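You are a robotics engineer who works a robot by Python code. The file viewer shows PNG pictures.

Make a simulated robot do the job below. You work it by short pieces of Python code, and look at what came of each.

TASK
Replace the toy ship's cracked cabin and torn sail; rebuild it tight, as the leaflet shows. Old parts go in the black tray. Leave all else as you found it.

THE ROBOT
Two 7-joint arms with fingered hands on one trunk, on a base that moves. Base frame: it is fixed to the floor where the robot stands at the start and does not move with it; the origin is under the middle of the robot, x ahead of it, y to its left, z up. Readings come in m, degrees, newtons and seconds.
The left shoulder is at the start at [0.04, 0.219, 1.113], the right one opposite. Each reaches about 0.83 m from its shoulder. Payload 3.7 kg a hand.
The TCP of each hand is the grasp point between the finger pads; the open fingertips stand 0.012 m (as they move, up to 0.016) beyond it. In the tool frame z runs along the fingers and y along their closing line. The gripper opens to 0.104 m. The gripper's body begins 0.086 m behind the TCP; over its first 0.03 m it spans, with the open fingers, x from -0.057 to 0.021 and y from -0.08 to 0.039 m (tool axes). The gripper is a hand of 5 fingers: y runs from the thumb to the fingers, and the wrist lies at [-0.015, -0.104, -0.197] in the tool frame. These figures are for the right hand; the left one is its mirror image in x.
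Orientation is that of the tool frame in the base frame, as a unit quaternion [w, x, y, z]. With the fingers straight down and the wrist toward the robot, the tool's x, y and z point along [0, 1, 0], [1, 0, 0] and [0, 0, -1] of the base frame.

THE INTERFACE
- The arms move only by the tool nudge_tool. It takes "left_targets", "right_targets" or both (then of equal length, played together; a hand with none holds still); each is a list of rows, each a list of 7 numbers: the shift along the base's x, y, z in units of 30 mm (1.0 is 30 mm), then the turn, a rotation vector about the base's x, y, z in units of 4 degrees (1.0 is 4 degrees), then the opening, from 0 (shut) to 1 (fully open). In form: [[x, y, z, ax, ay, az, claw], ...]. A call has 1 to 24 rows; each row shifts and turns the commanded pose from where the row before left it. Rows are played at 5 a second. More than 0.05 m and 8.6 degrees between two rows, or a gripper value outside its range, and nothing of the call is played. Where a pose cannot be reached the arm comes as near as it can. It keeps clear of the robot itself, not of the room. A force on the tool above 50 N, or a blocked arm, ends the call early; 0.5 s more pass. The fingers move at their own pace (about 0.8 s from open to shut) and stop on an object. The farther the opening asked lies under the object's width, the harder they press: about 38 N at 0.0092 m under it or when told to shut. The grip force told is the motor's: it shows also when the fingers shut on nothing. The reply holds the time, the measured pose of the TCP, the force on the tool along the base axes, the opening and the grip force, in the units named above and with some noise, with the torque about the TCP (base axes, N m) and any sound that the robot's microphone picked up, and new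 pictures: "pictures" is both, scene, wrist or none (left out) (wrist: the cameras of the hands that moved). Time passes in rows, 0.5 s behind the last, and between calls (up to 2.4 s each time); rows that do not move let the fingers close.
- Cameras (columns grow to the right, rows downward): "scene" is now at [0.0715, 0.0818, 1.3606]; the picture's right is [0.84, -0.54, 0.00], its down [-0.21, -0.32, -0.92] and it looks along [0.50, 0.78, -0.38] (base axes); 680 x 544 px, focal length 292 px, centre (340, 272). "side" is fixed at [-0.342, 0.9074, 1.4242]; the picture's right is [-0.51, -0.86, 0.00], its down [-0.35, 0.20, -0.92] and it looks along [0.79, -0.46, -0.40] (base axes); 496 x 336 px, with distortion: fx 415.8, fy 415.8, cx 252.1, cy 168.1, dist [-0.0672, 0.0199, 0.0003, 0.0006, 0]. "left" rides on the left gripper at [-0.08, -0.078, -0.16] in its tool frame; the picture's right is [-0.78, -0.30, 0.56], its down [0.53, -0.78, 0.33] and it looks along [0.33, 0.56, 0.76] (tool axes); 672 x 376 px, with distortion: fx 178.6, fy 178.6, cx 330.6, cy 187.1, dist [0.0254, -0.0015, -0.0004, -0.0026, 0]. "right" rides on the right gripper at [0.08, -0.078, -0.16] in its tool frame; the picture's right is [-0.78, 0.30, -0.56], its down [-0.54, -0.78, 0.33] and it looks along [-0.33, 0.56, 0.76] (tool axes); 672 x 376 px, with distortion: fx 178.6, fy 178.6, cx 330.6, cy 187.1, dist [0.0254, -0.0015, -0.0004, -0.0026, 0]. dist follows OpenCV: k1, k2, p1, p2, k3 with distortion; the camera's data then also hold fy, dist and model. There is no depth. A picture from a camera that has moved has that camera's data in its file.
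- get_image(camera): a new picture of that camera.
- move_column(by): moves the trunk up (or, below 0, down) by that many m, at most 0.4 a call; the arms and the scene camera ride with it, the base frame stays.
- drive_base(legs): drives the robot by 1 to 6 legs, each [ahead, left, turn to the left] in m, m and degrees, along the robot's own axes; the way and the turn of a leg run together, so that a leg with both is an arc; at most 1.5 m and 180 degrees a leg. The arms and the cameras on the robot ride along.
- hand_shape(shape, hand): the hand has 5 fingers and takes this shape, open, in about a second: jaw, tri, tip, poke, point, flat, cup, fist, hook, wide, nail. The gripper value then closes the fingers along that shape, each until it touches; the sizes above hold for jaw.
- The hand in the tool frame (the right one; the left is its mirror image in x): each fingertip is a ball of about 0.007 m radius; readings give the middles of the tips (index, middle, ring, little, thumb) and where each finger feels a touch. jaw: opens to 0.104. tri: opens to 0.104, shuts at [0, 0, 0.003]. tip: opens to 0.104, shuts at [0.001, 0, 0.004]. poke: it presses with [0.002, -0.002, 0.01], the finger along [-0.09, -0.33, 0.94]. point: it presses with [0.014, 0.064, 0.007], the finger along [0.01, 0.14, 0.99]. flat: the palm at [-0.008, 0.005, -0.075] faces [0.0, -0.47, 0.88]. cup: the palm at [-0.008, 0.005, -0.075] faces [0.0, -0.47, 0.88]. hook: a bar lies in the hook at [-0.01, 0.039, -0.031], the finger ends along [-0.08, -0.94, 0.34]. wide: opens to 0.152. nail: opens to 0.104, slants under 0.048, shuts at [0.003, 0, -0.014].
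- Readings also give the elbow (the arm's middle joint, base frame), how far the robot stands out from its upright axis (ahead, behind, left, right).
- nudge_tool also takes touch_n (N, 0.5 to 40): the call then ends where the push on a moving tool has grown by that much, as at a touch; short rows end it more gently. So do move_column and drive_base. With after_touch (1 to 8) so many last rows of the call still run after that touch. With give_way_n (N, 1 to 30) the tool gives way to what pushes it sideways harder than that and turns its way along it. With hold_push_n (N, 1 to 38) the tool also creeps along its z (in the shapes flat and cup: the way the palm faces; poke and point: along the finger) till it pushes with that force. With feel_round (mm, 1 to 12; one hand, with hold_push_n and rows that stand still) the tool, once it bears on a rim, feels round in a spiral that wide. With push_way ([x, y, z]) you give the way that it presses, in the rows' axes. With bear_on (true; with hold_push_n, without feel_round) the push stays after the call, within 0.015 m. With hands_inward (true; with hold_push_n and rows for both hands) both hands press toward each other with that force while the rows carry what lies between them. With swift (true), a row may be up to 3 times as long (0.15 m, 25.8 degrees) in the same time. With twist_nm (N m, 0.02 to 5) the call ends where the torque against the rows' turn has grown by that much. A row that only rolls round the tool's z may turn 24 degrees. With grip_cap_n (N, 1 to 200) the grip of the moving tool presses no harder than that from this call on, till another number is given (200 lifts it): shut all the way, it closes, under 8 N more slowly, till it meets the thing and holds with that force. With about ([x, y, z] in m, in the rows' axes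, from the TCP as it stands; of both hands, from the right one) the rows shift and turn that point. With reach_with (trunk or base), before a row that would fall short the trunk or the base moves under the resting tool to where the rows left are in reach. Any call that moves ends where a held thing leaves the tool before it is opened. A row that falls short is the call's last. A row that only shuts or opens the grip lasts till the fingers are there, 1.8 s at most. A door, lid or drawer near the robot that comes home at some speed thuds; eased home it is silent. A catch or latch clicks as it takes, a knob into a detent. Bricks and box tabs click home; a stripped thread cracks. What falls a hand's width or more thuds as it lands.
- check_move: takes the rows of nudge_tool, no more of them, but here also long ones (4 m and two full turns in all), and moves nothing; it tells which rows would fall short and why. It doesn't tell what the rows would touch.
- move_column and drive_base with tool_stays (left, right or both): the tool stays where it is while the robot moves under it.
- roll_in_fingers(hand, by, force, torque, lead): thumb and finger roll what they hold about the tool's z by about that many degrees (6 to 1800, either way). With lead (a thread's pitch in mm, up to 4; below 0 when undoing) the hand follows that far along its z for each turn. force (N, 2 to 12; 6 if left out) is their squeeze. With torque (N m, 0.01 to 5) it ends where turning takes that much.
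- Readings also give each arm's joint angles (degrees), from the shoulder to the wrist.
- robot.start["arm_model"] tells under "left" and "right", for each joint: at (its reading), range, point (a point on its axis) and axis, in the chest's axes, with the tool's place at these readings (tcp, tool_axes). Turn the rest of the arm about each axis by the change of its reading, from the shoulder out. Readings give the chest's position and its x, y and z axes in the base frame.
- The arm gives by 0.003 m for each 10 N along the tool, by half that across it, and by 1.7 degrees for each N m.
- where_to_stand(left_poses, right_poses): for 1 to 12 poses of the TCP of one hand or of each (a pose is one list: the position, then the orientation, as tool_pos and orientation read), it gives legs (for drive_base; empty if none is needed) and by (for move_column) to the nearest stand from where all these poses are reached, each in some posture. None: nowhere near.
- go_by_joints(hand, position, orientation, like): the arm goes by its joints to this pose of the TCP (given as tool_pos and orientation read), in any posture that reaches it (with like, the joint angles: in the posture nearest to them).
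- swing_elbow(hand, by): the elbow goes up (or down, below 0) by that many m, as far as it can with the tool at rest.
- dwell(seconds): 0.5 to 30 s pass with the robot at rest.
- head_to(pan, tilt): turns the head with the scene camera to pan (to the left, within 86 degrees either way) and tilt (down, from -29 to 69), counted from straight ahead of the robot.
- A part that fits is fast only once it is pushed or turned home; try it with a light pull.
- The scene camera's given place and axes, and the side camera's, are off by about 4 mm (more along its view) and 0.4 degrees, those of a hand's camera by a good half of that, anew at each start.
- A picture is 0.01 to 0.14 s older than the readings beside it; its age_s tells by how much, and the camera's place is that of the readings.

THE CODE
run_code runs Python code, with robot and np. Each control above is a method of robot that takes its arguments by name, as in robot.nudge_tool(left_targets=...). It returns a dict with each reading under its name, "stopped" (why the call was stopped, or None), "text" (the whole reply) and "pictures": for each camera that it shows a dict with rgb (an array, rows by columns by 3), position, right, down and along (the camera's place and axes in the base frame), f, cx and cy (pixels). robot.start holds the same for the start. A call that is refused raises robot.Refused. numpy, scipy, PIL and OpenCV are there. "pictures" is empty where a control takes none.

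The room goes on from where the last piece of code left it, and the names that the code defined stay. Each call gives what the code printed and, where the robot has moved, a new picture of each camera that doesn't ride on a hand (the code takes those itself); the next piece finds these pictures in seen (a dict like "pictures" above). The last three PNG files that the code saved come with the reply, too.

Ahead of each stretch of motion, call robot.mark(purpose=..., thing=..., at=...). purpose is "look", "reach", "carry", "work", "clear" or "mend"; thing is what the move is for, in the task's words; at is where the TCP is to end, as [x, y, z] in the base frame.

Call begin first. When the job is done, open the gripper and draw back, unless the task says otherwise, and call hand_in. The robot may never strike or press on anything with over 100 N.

Request:
begin()

```text
The code runs in /workdir/runs/start0.
clock: 0.0
left_tool_pos: [0.3006, 0.4466, 1.1657]
left_orientation: [0.0, 0.707, 0.707, 0.0]
left_wrist_force: [0.1, -0.2, 0.7]
left_ft_torque: [0.01, 0.02, -0.04]
left_finger_gap: 0.1037
left_grip_force: 0.0
left_shape: jaw
left_fingertips: [[-0.0055, 0.0579, 0.0034], [0.0109, 0.0595, 0.0037], [0.0282, 0.0602, 0.0002], [0.0424, 0.0563, -0.0195], [-0.0003, -0.0582, 0.0018]]
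left_joint angles: [52.7, 111.9, -11.9, 110.7, 111.4, -87.1, 14.8]
left_elbow: [-0.0372, 0.5152, 1.2015]
right_tool_pos: [0.4248, 0.0382, 1.2389]
right_orientation: [0.0, 0.707, 0.707, -0.001]
right_wrist_force: [-0.9, 0.3, -1.2]
right_ft_torque: [0.03, -0.01, 0.0]
right_finger_gap: 0.1035
right_grip_force: 0.0
right_shape: jaw
right_fingertips: [[0.0059, 0.0576, 0.0027], [-0.0114, 0.0593, 0.0042], [-0.0287, 0.0589, 0.0007], [-0.0427, 0.0568, -0.0194], [0.0007, -0.059, 0.0019]]
right_joint angles: [132.7, 9.0, -80.8, 81.1, -85.8, 100.7, -107.0]
right_elbow: [0.2675, -0.2483, 1.3304]
trunk travel left (down, up): [-0.35, 0.121]
robot x, y, heading: [0.002, -0.0021, 0.1]
stands out: [0.5, 0.375, 0.588, 0.312]
chest position: [0.0, 0.002, 1.112]
chest axes: [[1.0, 0.0, -0.0004], [0.0, 1.0, -0.0022], [0.0004, 0.0022, 1.0]]
head pan, tilt: [57.1, 22.3]
at 0 s; pictures: scene, side
```

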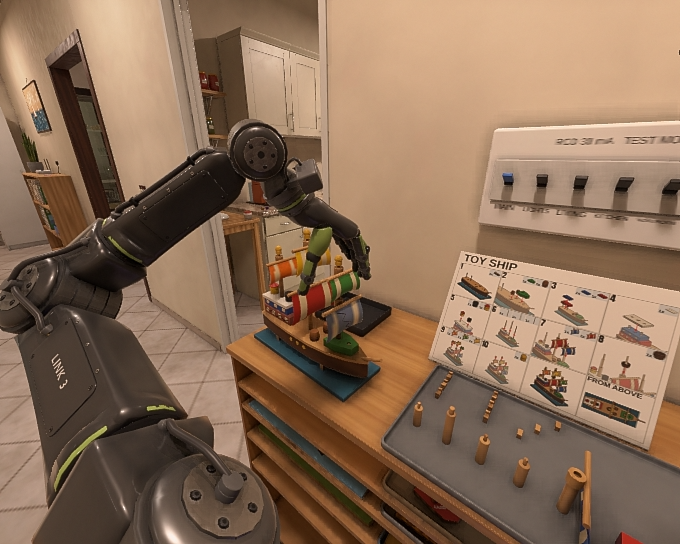

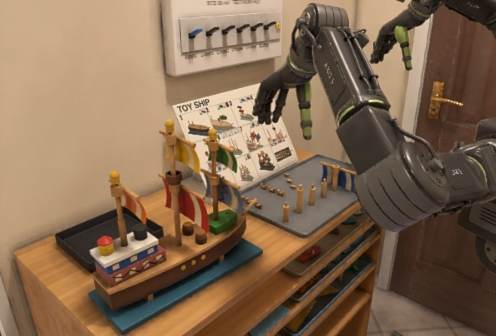

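```python
import numpy as np, cv2, json
from PIL import Image
s=robot.start
for k,v in s.items():
    if k=='pictures':
        for c,p in v.items():
            print(c,{kk:(vv if kk!='rgb' else vv.shape) for kk,vv in p.items()})
    elif k!='text': print(k,v)
def save(rgb,name,box=None,sc=1):
    im=Image.fromarray(np.asarray(rgb).astype(np.uint8))
    if box: im=im.crop(box)
    if sc!=1: im=im.resize((int(im.width*sc),int(im.height*sc)),Image.LANCZOS)
    im.save(name)
P=s['pictures']
save(P['scene']['rgb'],'a.png',(420,240,680,460),4)
save(P['side']['rgb'],'b.png',(40,90,380,336),3.5)
save(P['scene']['rgb'],'c.png',(230,200,420,410),5)
```

```text
stopped None
clock 0.0
left_tool_pos [0.3006, 0.4466, 1.1657]
left_orientation [0.0, 0.707, 0.707, 0.0]
left_wrist_force [0.1, -0.2, 0.7]
left_ft_torque [0.01, 0.02, -0.04]
left_finger_gap 0.1037
left_grip_force 0.0
left_shape jaw
left_fingertips [[-0.0055, 0.0579, 0.0034], [0.0109, 0.0595, 0.0037], [0.0282, 0.0602, 0.0002], [0.0424, 0.0563, -0.0195], [-0.0003, -0.0582, 0.0018]]
left_joint angles [52.7, 111.9, -11.9, 110.7, 111.4, -87.1, 14.8]
left_elbow [-0.0372, 0.5152, 1.2015]
right_tool_pos [0.4248, 0.0382, 1.2389]
right_orientation [0.0, 0.707, 0.707, -0.001]
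right_wrist_force [-0.9, 0.3, -1.2]
right_ft_torque [0.03, -0.01, 0.0]
right_finger_gap 0.1035
right_grip_force 0.0
right_shape jaw
right_fingertips [[0.0059, 0.0576, 0.0027], [-0.0114, 0.0593, 0.0042], [-0.0287, 0.0589, 0.0007], [-0.0427, 0.0568, -0.0194], [0.0007, -0.059, 0.0019]]
right_joint angles [132.7, 9.0, -80.8, 81.1, -85.8, 100.7, -107.0]
right_elbow [0.2675, -0.2483, 1.3304]
trunk travel left (down, up) [-0.35, 0.121]
robot x, y, heading [0.002, -0.0021, 0.1]
stands out [0.5, 0.375, 0.588, 0.312]
chest position [0.0, 0.002, 1.112]
chest axes [[1.0, 0.0, -0.0004], [0.0, 1.0, -0.0022], [0.0004, 0.0022, 1.0]]
head pan, tilt [57.1, 22.3]
scene {'position': array([0.0715, 0.0818, 1.3606]), 'right': array([ 0.84  , -0.5425,  0.0009]), 'down': array([-0.2058, -0.3201, -0.9248]), 'along': array([ 0.502 ,  0.7767, -0.3806]), 'f': 291.7, 'cx': 340.0, 'cy': 272.0, 'age_s': 0.027, 'rgb': (544, 680, 3)}
right {'position': array([0.3459, 0.1174, 1.3985]), 'right': array([ 0.2981, -0.7758,  0.5561]), 'down': array([-0.7757, -0.5364, -0.3326]), 'along': array([ 0.5563, -0.3322, -0.7617]), 'f': 178.6, 'cx': 330.6, 'cy': 187.1, 'fy': 178.6, 'dist': array([ 0.0254, -0.0015, -0.0004, -0.0026,  0.    ]), 'model': 'radial', 'age_s': 0.042, 'rgb': (376, 672, 3)}
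left {'position': array([0.2223, 0.3651, 1.3259]), 'right': array([-0.2975, -0.7764, -0.5556]), 'down': array([-0.7774,  0.5348, -0.3312]), 'along': array([ 0.5542,  0.3333, -0.7626]), 'f': 178.6, 'cx': 330.6, 'cy': 187.1, 'fy': 178.6, 'dist': array([ 0.0254, -0.0015, -0.0004, -0.0026,  0.    ]), 'model': 'radial', 'age_s': 0.034, 'rgb': (376, 672, 3)}
side {'position': array([-0.342 ,  0.9074,  1.4242]), 'right': array([-0.5056, -0.8628,  0.    ]), 'down': array([-0.3466,  0.2031, -0.9157]), 'along': array([ 0.7901, -0.463 , -0.4018]), 'f': 415.8, 'cx': 252.1, 'cy': 168.1, 'fy': 415.8, 'dist': array([-0.0672,  0.0199,  0.0003,  0.0006,  0.    ]), 'model': 'radial', 'age_s': 0.111, 'rgb': (336, 496, 3)}
arm_model {'left': {'at': [52.74, 111.94, -11.87, 110.71, 111.39, -87.1, 14.82], 'range': [[-66.0, 170.0], [-23.0, 147.0], [-147.0, 147.0], [2.0, 144.0], [-164.0, 164.0], [-115.0, 115.0], [-172.0, 172.0]], 'point': [[0.0396, 0.1482, 0.0009], [0.0396, 0.2167, 0.0011], [0.0113, 0.305, 0.0228], [-0.0399, 0.5123, 0.0867], [0.0349, 0.5061, 0.1463], [0.1945, 0.4548, 0.2538], [0.2276, 0.455, 0.2099]], 'axis': [[0.0, -1.0, -0.0022], [0.6052, -0.0017, 0.7961], [0.2975, -0.9271, -0.2281], [0.5981, 0.3672, -0.7123], [-0.8013, 0.2573, -0.5401], [-0.2041, -0.9662, -0.1575], [-0.6022, -0.003, 0.7984]], 'slides': [False, False, False, False, False, False, False], 'tcp': [0.299, 0.4406, 0.0566], 'tool_axes': [[-0.0001, 1.0, 0.0036], [1.0, 0.0001, 0.0004], [0.0004, 0.0036, -1.0]]}, 'right': {'at': [132.71, 9.0, -80.84, 81.09, -85.84, 100.69, -107.03], 'range': [[-66.0, 170.0], [-23.0, 147.0], [-147.0, 147.0], [2.0, 144.0], [-164.0, 164.0], [-115.0, 115.0], [-172.0, 172.0]], 'point': [[0.0396, -0.153, 0.0003], [0.0396, -0.2215, 0.0001], [0.1087, -0.2366, 0.0639], [0.2698, -0.2522, 0.2171],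 [0.2952, -0.1704, 0.2601], [0.3186, 0.0165, 0.3248], [0.3517, 0.0167, 0.2808]], 'axis': [[0.0, -1.0, -0.0022], [0.6786, 0.0016, -0.7345], [0.7255, -0.1579, 0.6699], [-0.6882, -0.1588, 0.7079], [0.1177, 0.9384, 0.3249], [-0.7639, 0.2946, -0.5741], [0.6016, 0.0034, -0.7988]], 'slides': [False, False, False, False, False, False, False], 'tcp': [0.423, 0.0323, 0.1276], 'tool_axes': [[-0.0007, 1.0, 0.0038], [1.0, 0.0007, -0.0002], [-0.0003, 0.0038, -1.0]]}}
at 0 s; pictures: a.png, b.png, c.png
```

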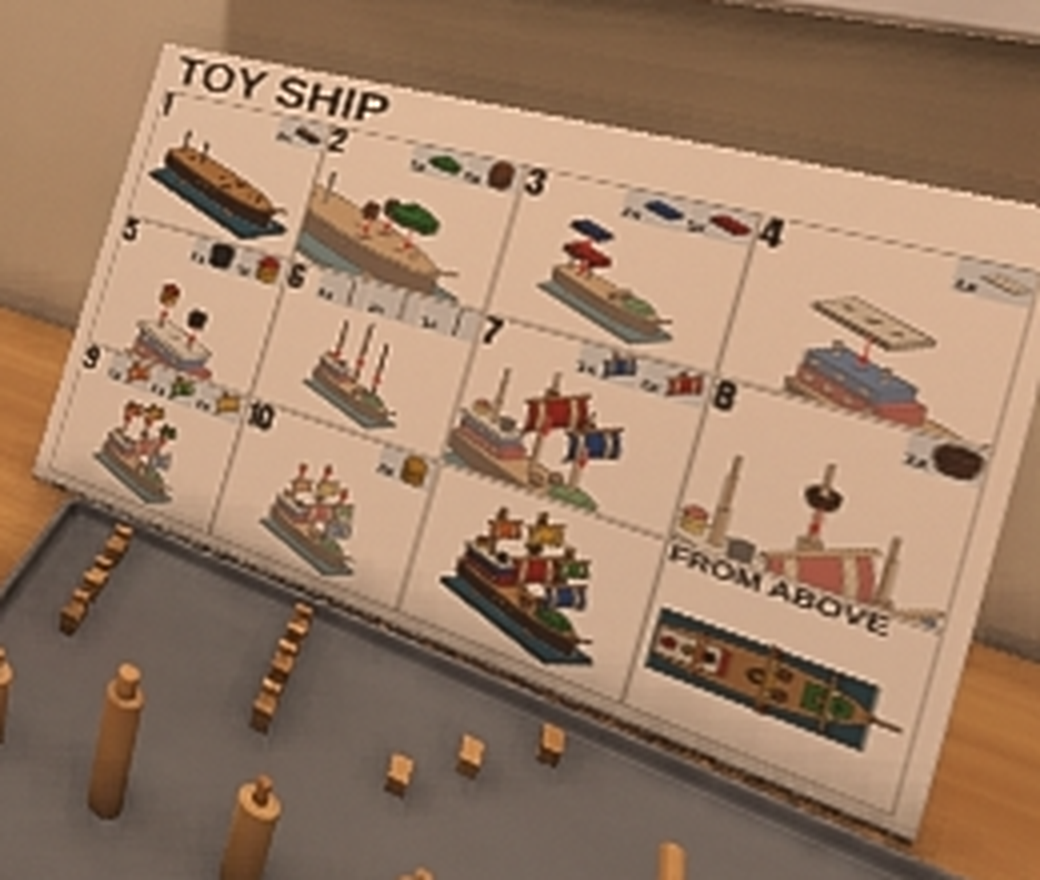

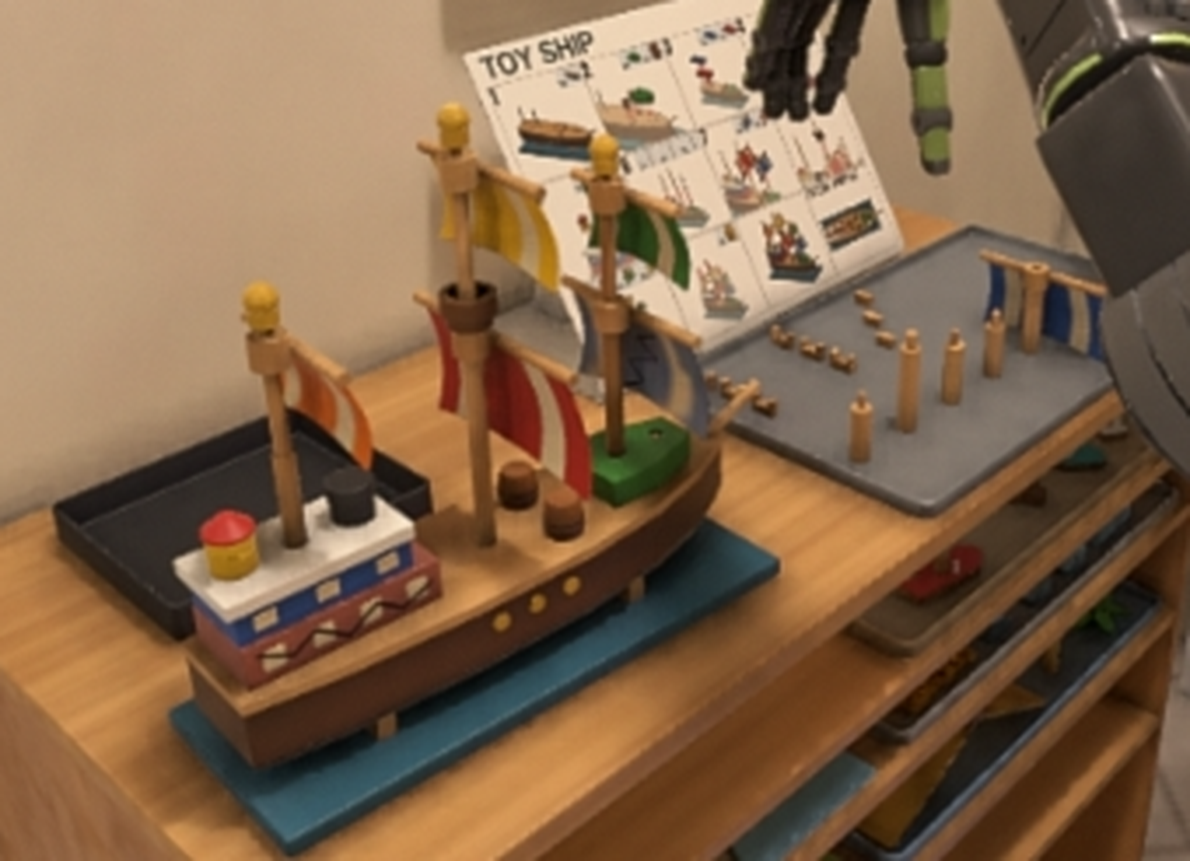

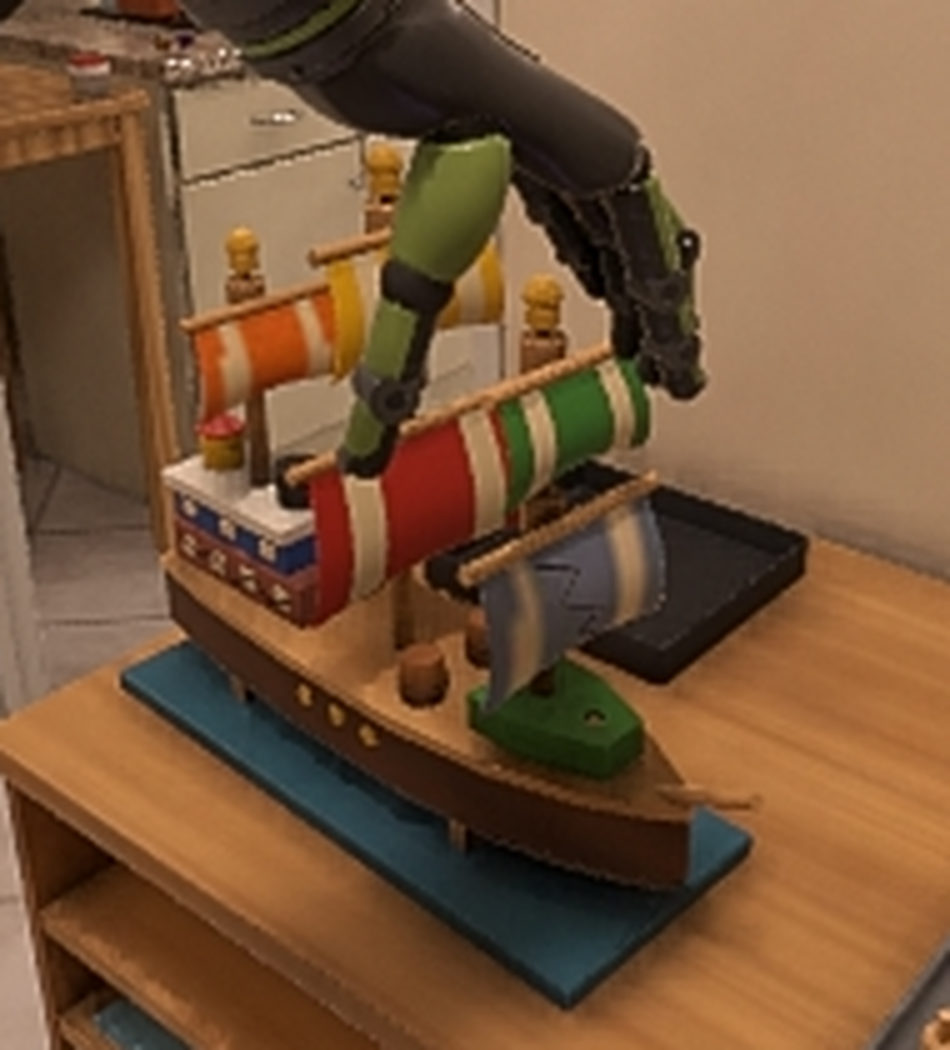

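```python
save(P['left']['rgb'],'a.png',None,2)
save(P['right']['rgb'],'b.png',None,2)
r=robot.get_image(camera='scene')
print(type(r), r.keys() if hasattr(r,'keys') else r)
```

```text
<class 'dict'> dict_keys(['stopped', 'text', 'taken', 'pictures'])
at 0 s; pictures: a.png, b.png
```

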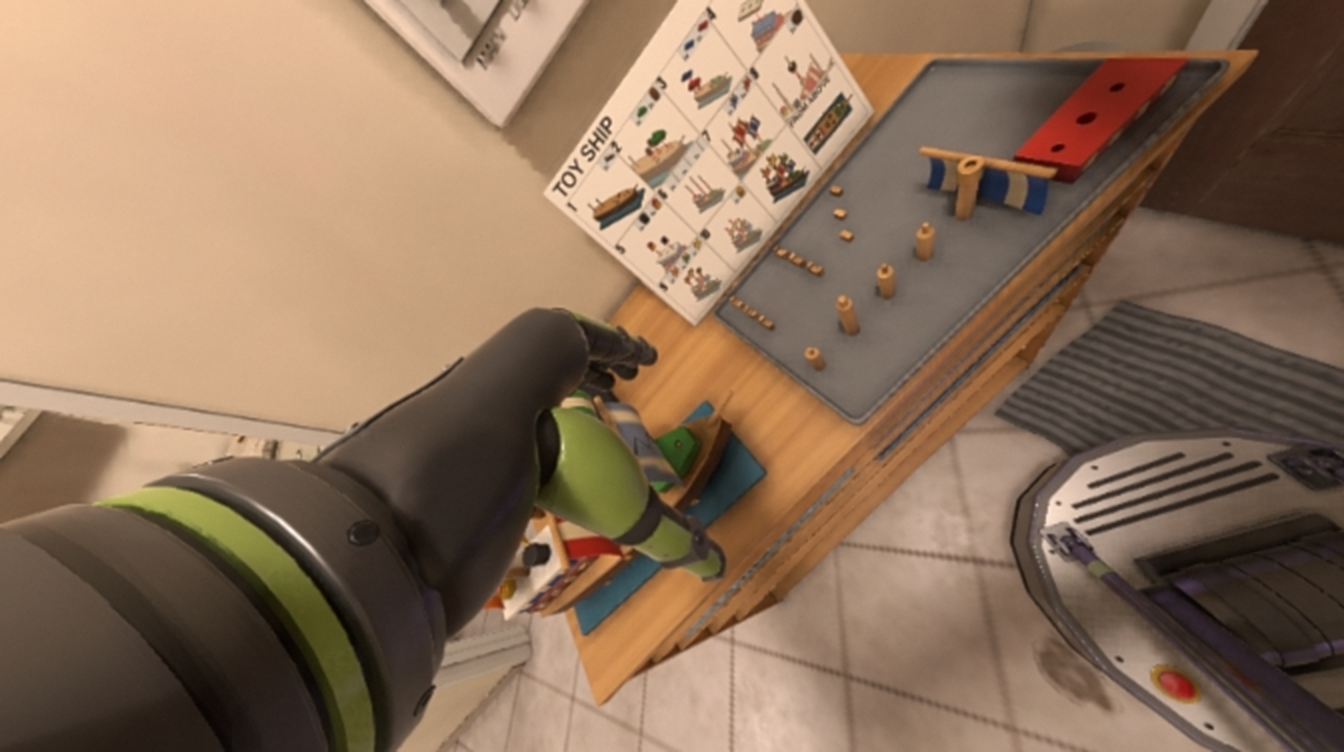

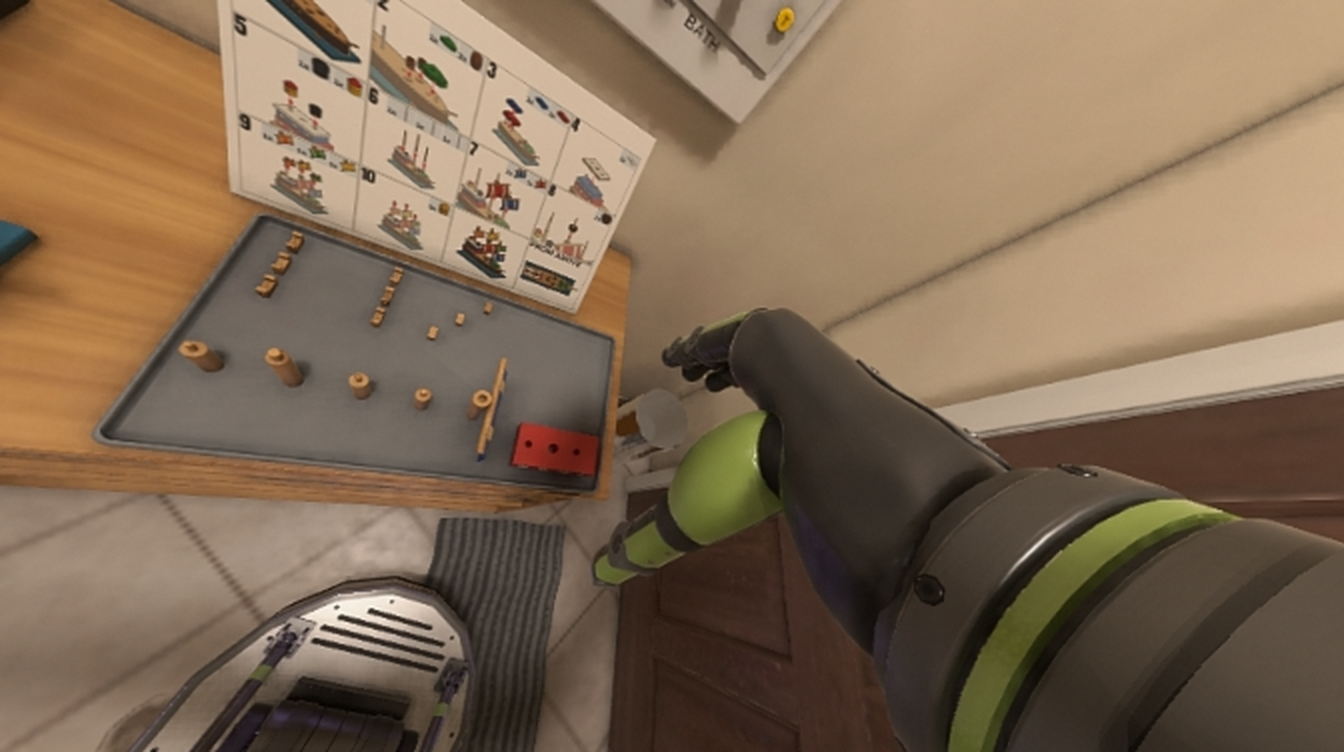

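```python
from scipy.spatial.transform import Rotation as Rot
from scipy.optimize import least_squares
import pickle
np.set_printoptions(precision=4,suppress=True,linewidth=150)
def grab(cam,n=6):
    acc=None
    for i in range(n):
        p=robot.get_image(camera=cam)['pictures'][cam]
        a=np.asarray(p['rgb']).astype(np.float32)
        acc=a if acc is None else acc+a
    p=dict(p); p['rgb']=np.clip(acc/n,0,255)
    return p
def K(p): return np.array([[p['f'],0,p['cx']],[0,p.get('fy',p['f']),p['cy']],[0,0,1.]])
def D(p): return np.array(p.get('dist',np.zeros(5)),float)
def RC(p): return np.array([p['right'],p['down'],p['along']],float)
def ray(p,uv):
    x=cv2.undistortPointsIter(np.array([[uv]],float),K(p),D(p),None,None,(3,50,1e-9))[0,0]
    d=RC(p).T@np.array([x[0],x[1],1.]); return np.array(p['position'],float),d/np.linalg.norm(d)
def proj(p,X):
    X=np.atleast_2d(np.array(X,float)); Y=(X-p['position'])@RC(p).T
    return cv2.projectPoints(Y,np.zeros(3),np.zeros(3),K(p),D(p))[0][:,0].squeeze()
def onz(p,uv,z):
    o,d=ray(p,uv); return o+d*(z-o[2])/d[2]
def tri(*obs):
    A=np.zeros((3,3));b=np.zeros(3)
    for p,uv in obs:
        o,d=ray(p,uv);M=np.eye(3)-np.outer(d,d);A+=M;b+=M@o
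    X=np.linalg.solve(A,b)
    return X,[np.round(proj(p,X)-uv,1) for p,uv in obs]
def zoom(p,name,box,sc,grid=10,pts=None,gam=1.0,lines=None):
    from PIL import ImageDraw
    a=np.asarray(p['rgb'] if isinstance(p,dict) else p).astype(np.float32)
    a=255*(a/255)**gam
    x0,y0,x1,y1=[int(v) for v in box]
    M=np.array([[sc,0,-x0*sc+(sc-1)/2],[0,sc,-y0*sc+(sc-1)/2]],float)
    o=cv2.warpAffine(a,M,(int((x1-x0)*sc),int((y1-y0)*sc)),flags=cv2.INTER_CUBIC)
    im=Image.fromarray(np.clip(o,0,255).astype(np.uint8)); d=ImageDraw.Draw(im)
    f=lambda u,v:((u-x0+.5)*sc-.5,(v-y0+.5)*sc-.5)
    if grid:
        for u in range((x0//grid+1)*grid,x1,grid):
            X=f(u,0)[0]; d.line([X,0,X,8],fill=(0,255,255)); d.text((X-8,9),str(u),fill=(0,255,255))
            for v in range((y0//grid+1)*grid,y1,grid):
                Y=f(0,v)[1]; d.ellipse([X-1,Y-1,X+1,Y+1],fill=(0,255,255))
        for v in range((y0//grid+1)*grid,y1,grid):
            Y=f(0,v)[1]; d.line([0,Y,8,Y],fill=(0,255,255)); d.text((10,Y-5),str(v),fill=(0,255,255))
    if pts is not None:
        for q in np.atleast_2d(pts):
            X,Y=f(*q); d.line([X-5,Y,X+5,Y],fill=(255,0,255)); d.line([X,Y-5,X,Y+5],fill=(255,0,255))
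    if lines is not None:
        for L in lines:
            d.line([f(*q) for q in L],fill=(0,255,0))
    im.save(name); return im
I0={c:grab(c,12) for c in ['scene','side','left','right']}
zoom(I0['side'],'a.png',(80,110,270,336),5.5)
zoom(I0['scene'],'b.png',(240,210,410,410),6)
zoom(I0['scene'],'c.png',(380,350,680,544),4.5,grid=20)
```

```text
at 0 s; pictures: a.png, b.png, c.png
```

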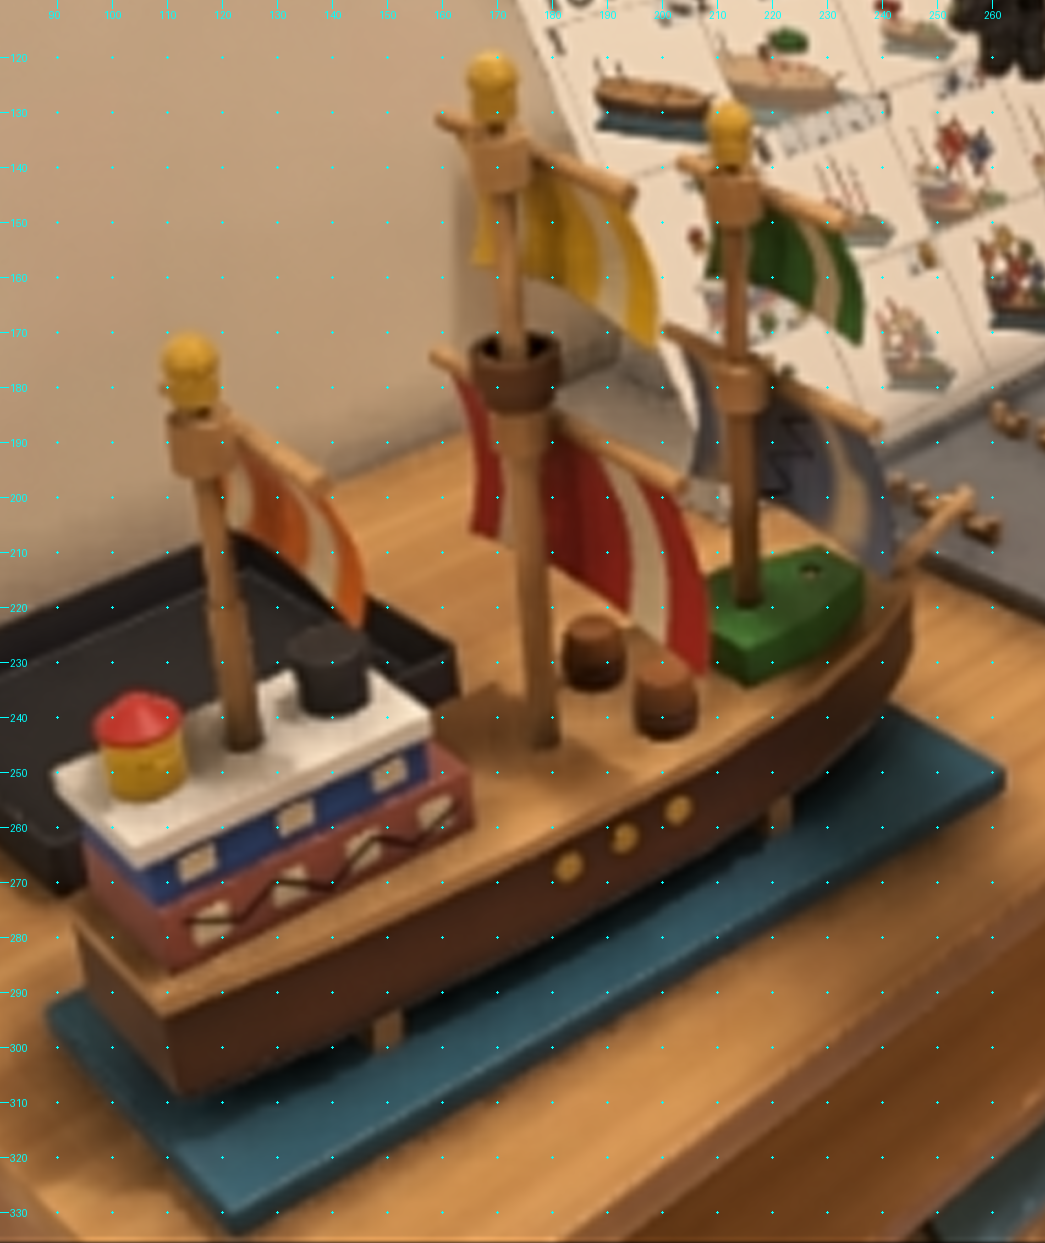

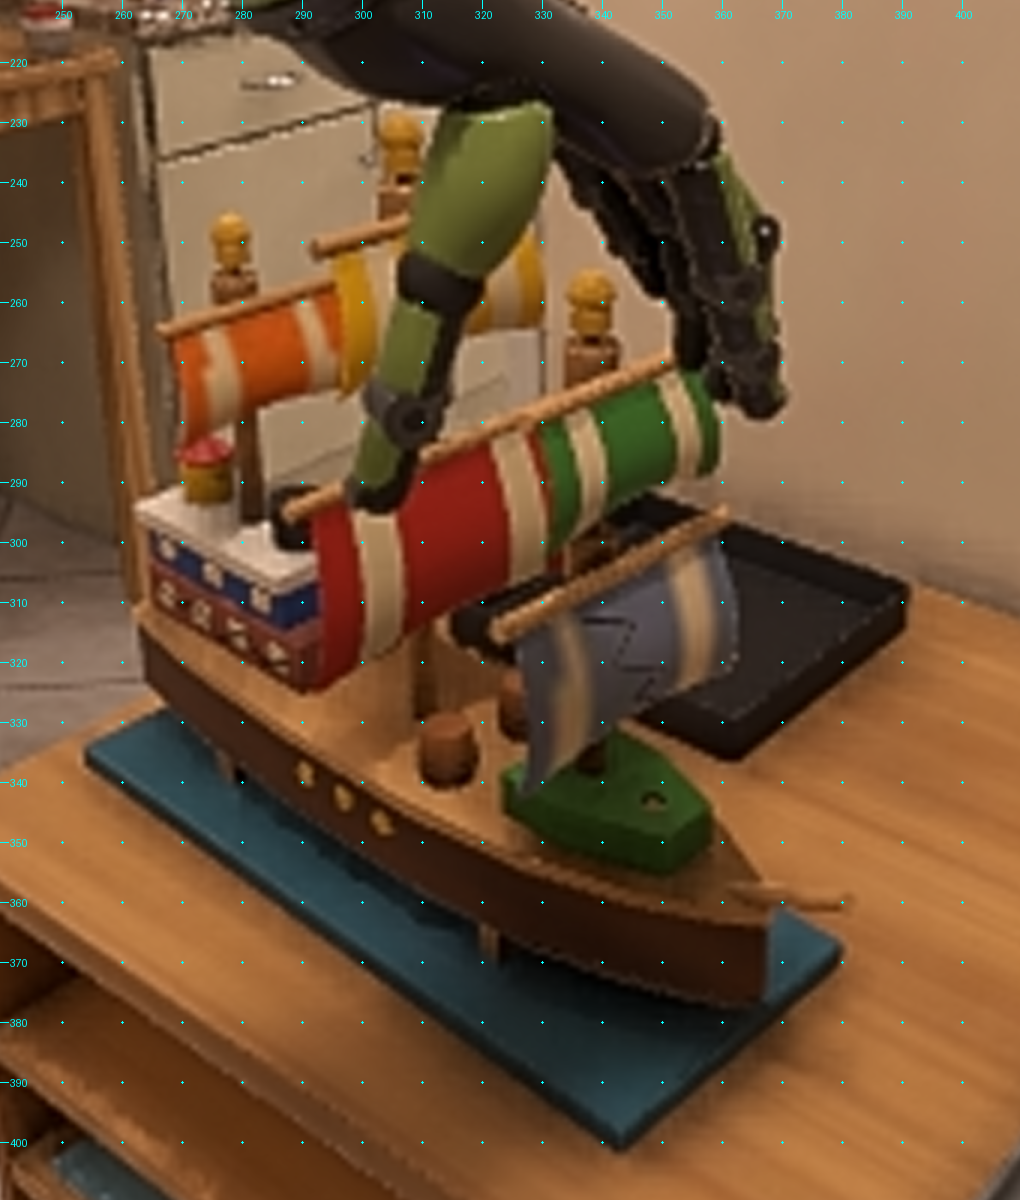

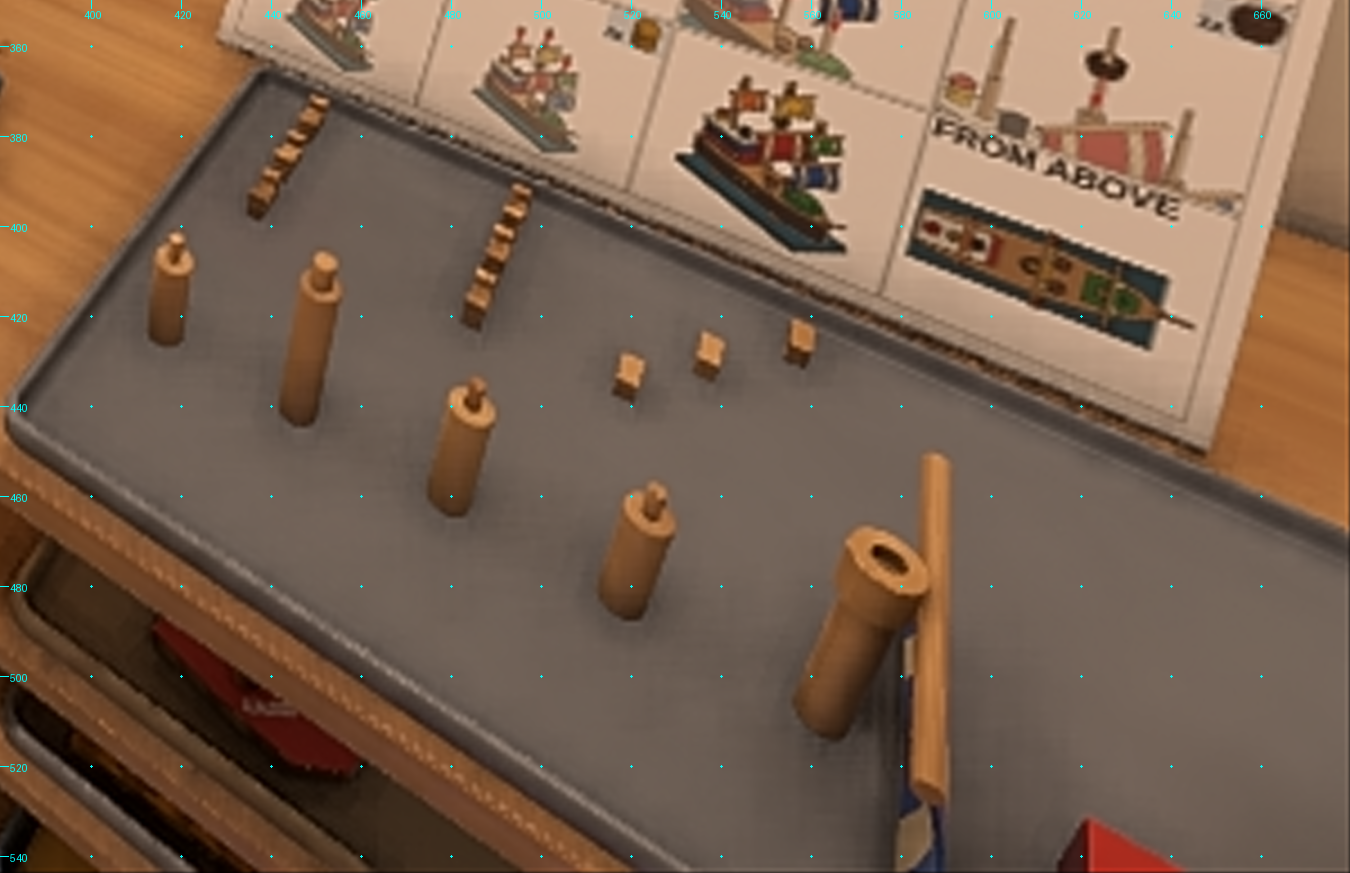

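```python
zoom(I0['right'],'a.png',(40,95,320,260),5,grid=20)
zoom(I0['left'],'b.png',(345,15,630,220),5,grid=20)
zoom(I0['side'],'c.png',(230,140,380,250),8,grid=10)
```

```text
at 0 s; pictures: a.png, b.png, c.png
```

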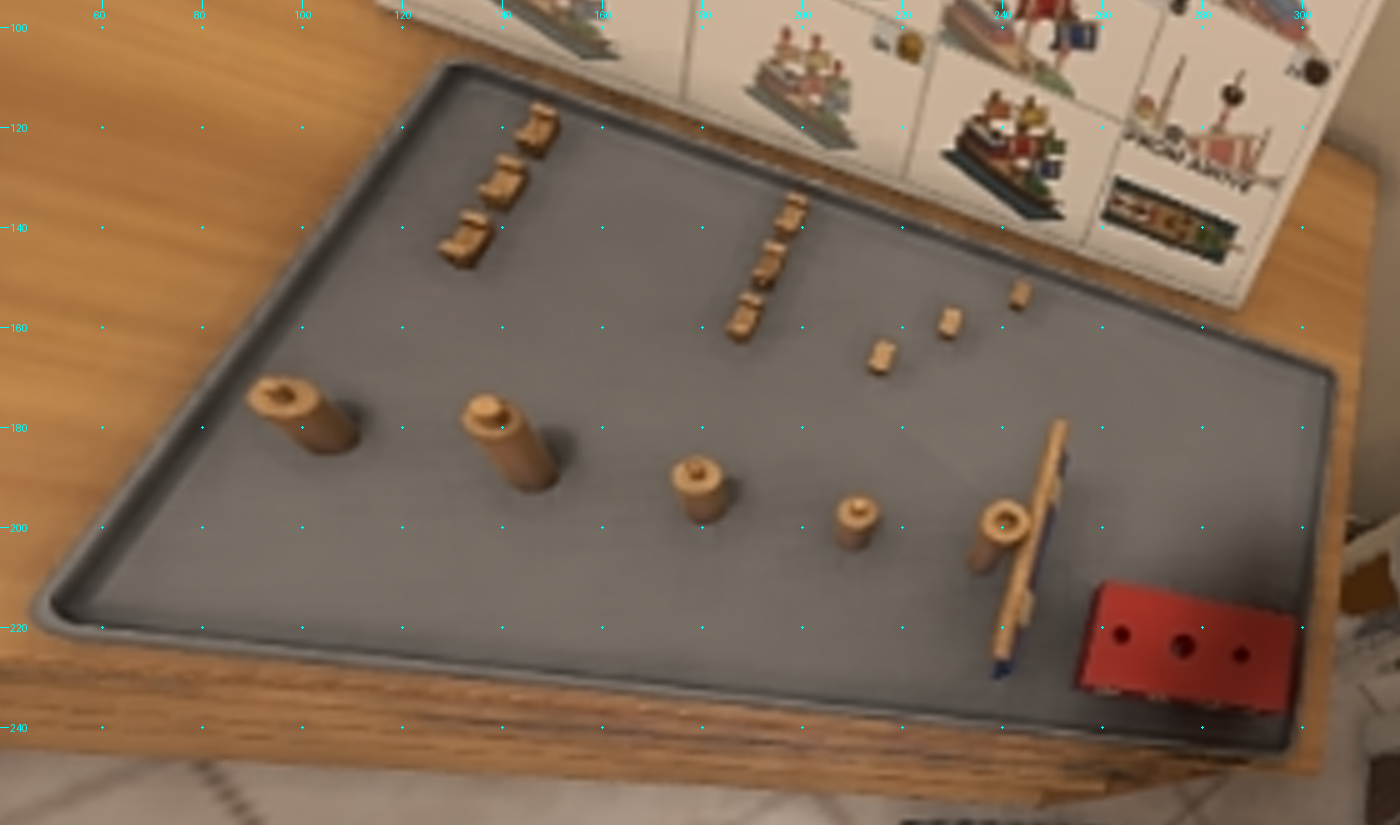

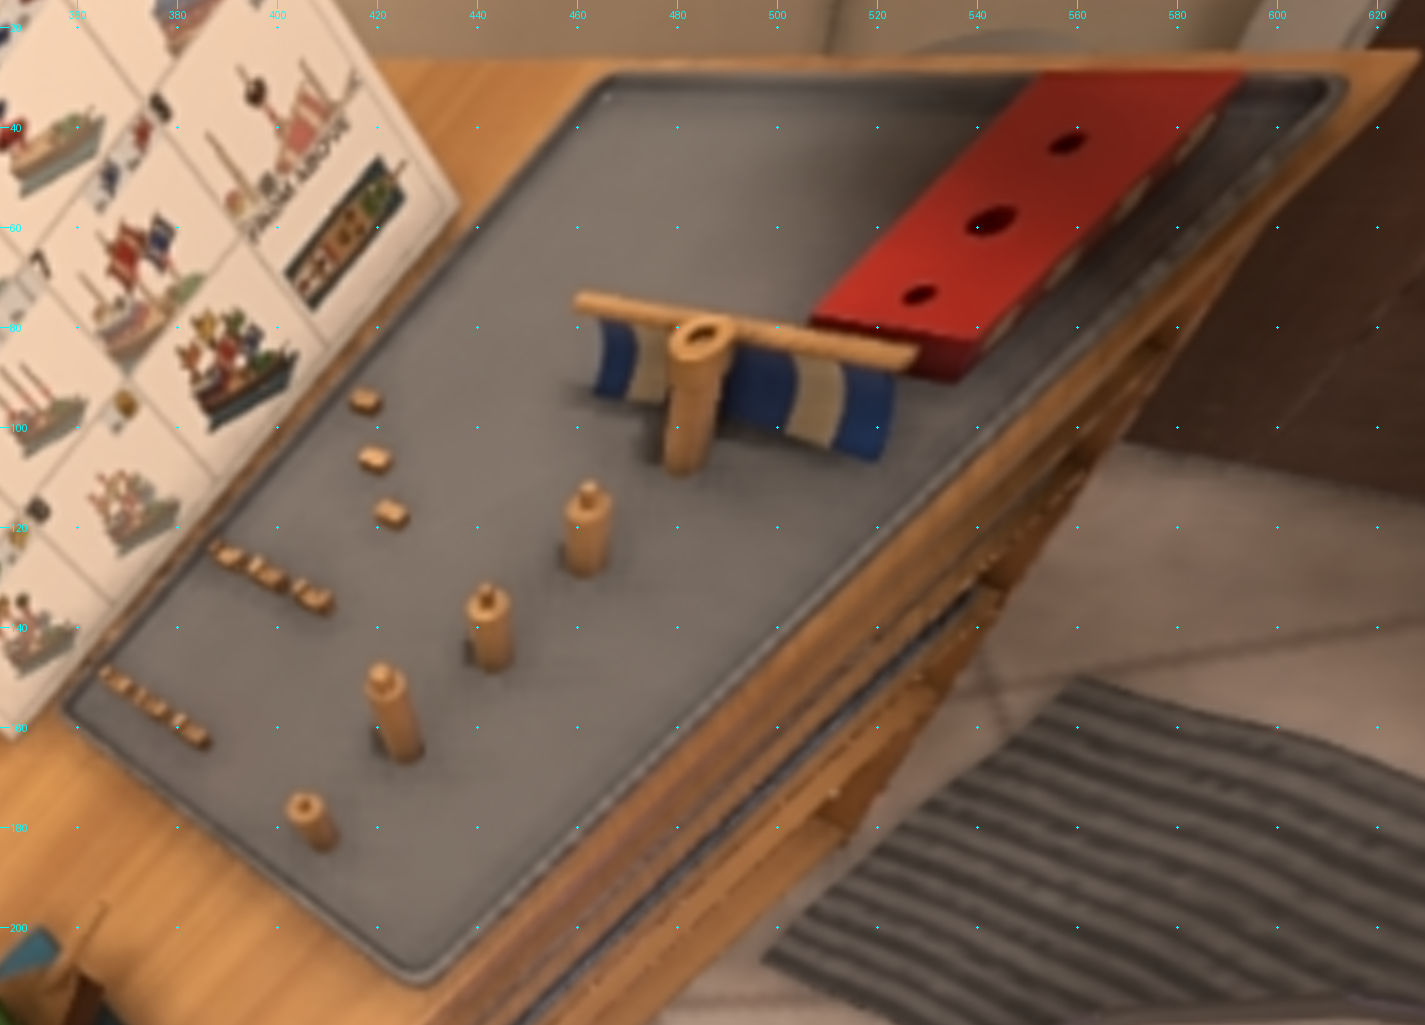

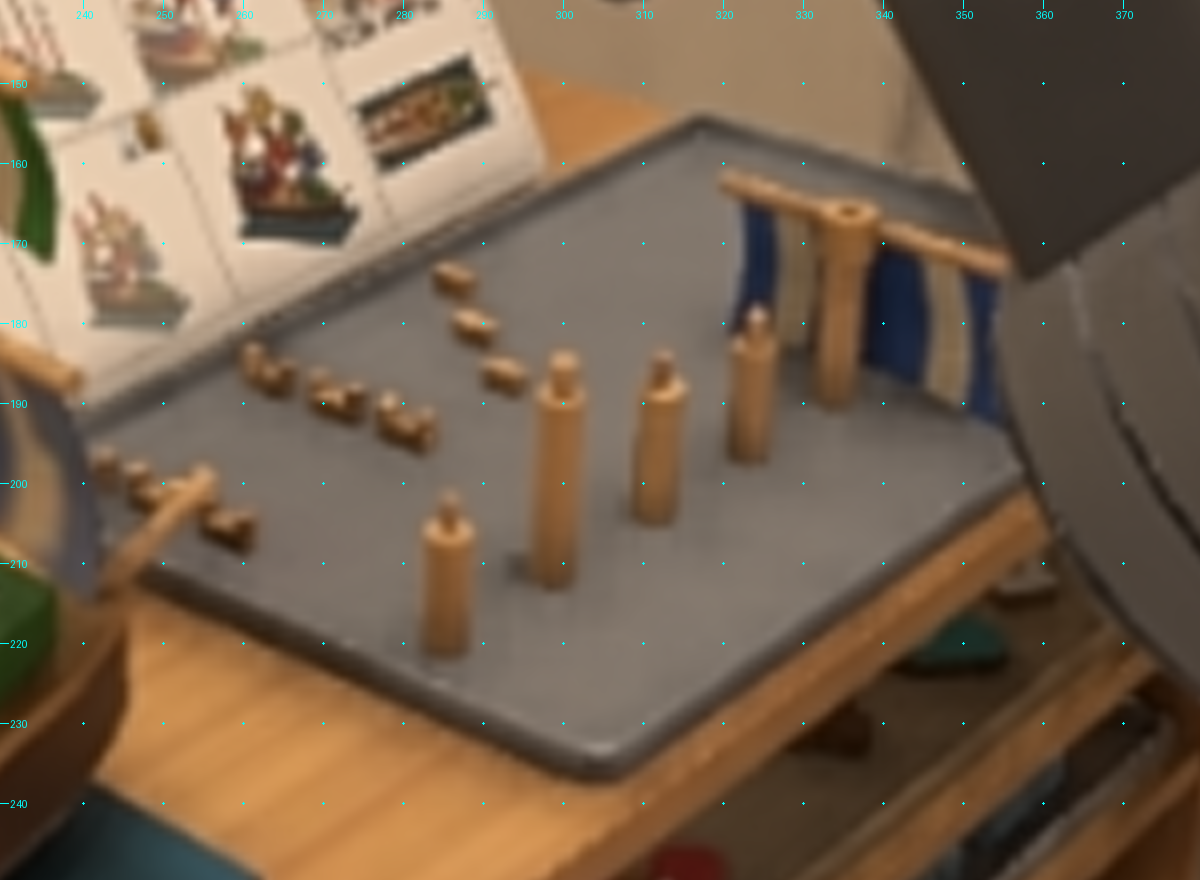

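```python
def rect(p,corners,W=1400,H=900):
    # corners in pixels TL,TR,BR,BL ; undistort-aware
    c=cv2.undistortPoints(np.array([corners],float),K(p),D(p))[:,0] if False else cv2.undistortPoints(np.array(corners,float).reshape(-1,1,2),K(p),D(p))[:,0]
    Hm=cv2.getPerspectiveTransform(np.float32([[0,0],[W,0],[W,H],[0,H]]),np.float32(c))
    u,v=np.meshgrid(np.arange(W),np.arange(H)); q=np.stack([u,v,np.ones_like(u)],-1).reshape(-1,3)@Hm.T
    q=q/q[:,2:]
    uv=cv2.projectPoints(q.astype(float),np.zeros(3),np.zeros(3),K(p),D(p))[0].reshape(H,W,2).astype(np.float32)
    return np.clip(cv2.remap(np.asarray(p['rgb']).astype(np.float32),uv[...,0],uv[...,1],cv2.INTER_CUBIC),0,255)
save(rect(I0['scene'],[(461,251),(690,293),(648,450),(428,358)]),'a.png')
zoom(I0['left'],'b.png',(230,180,400,330),7,grid=10)
zoom(I0['right'],'c.png',(100,0,335,165),6,grid=0)
```

```text
at 0 s; pictures: a.png, b.png, c.png
```

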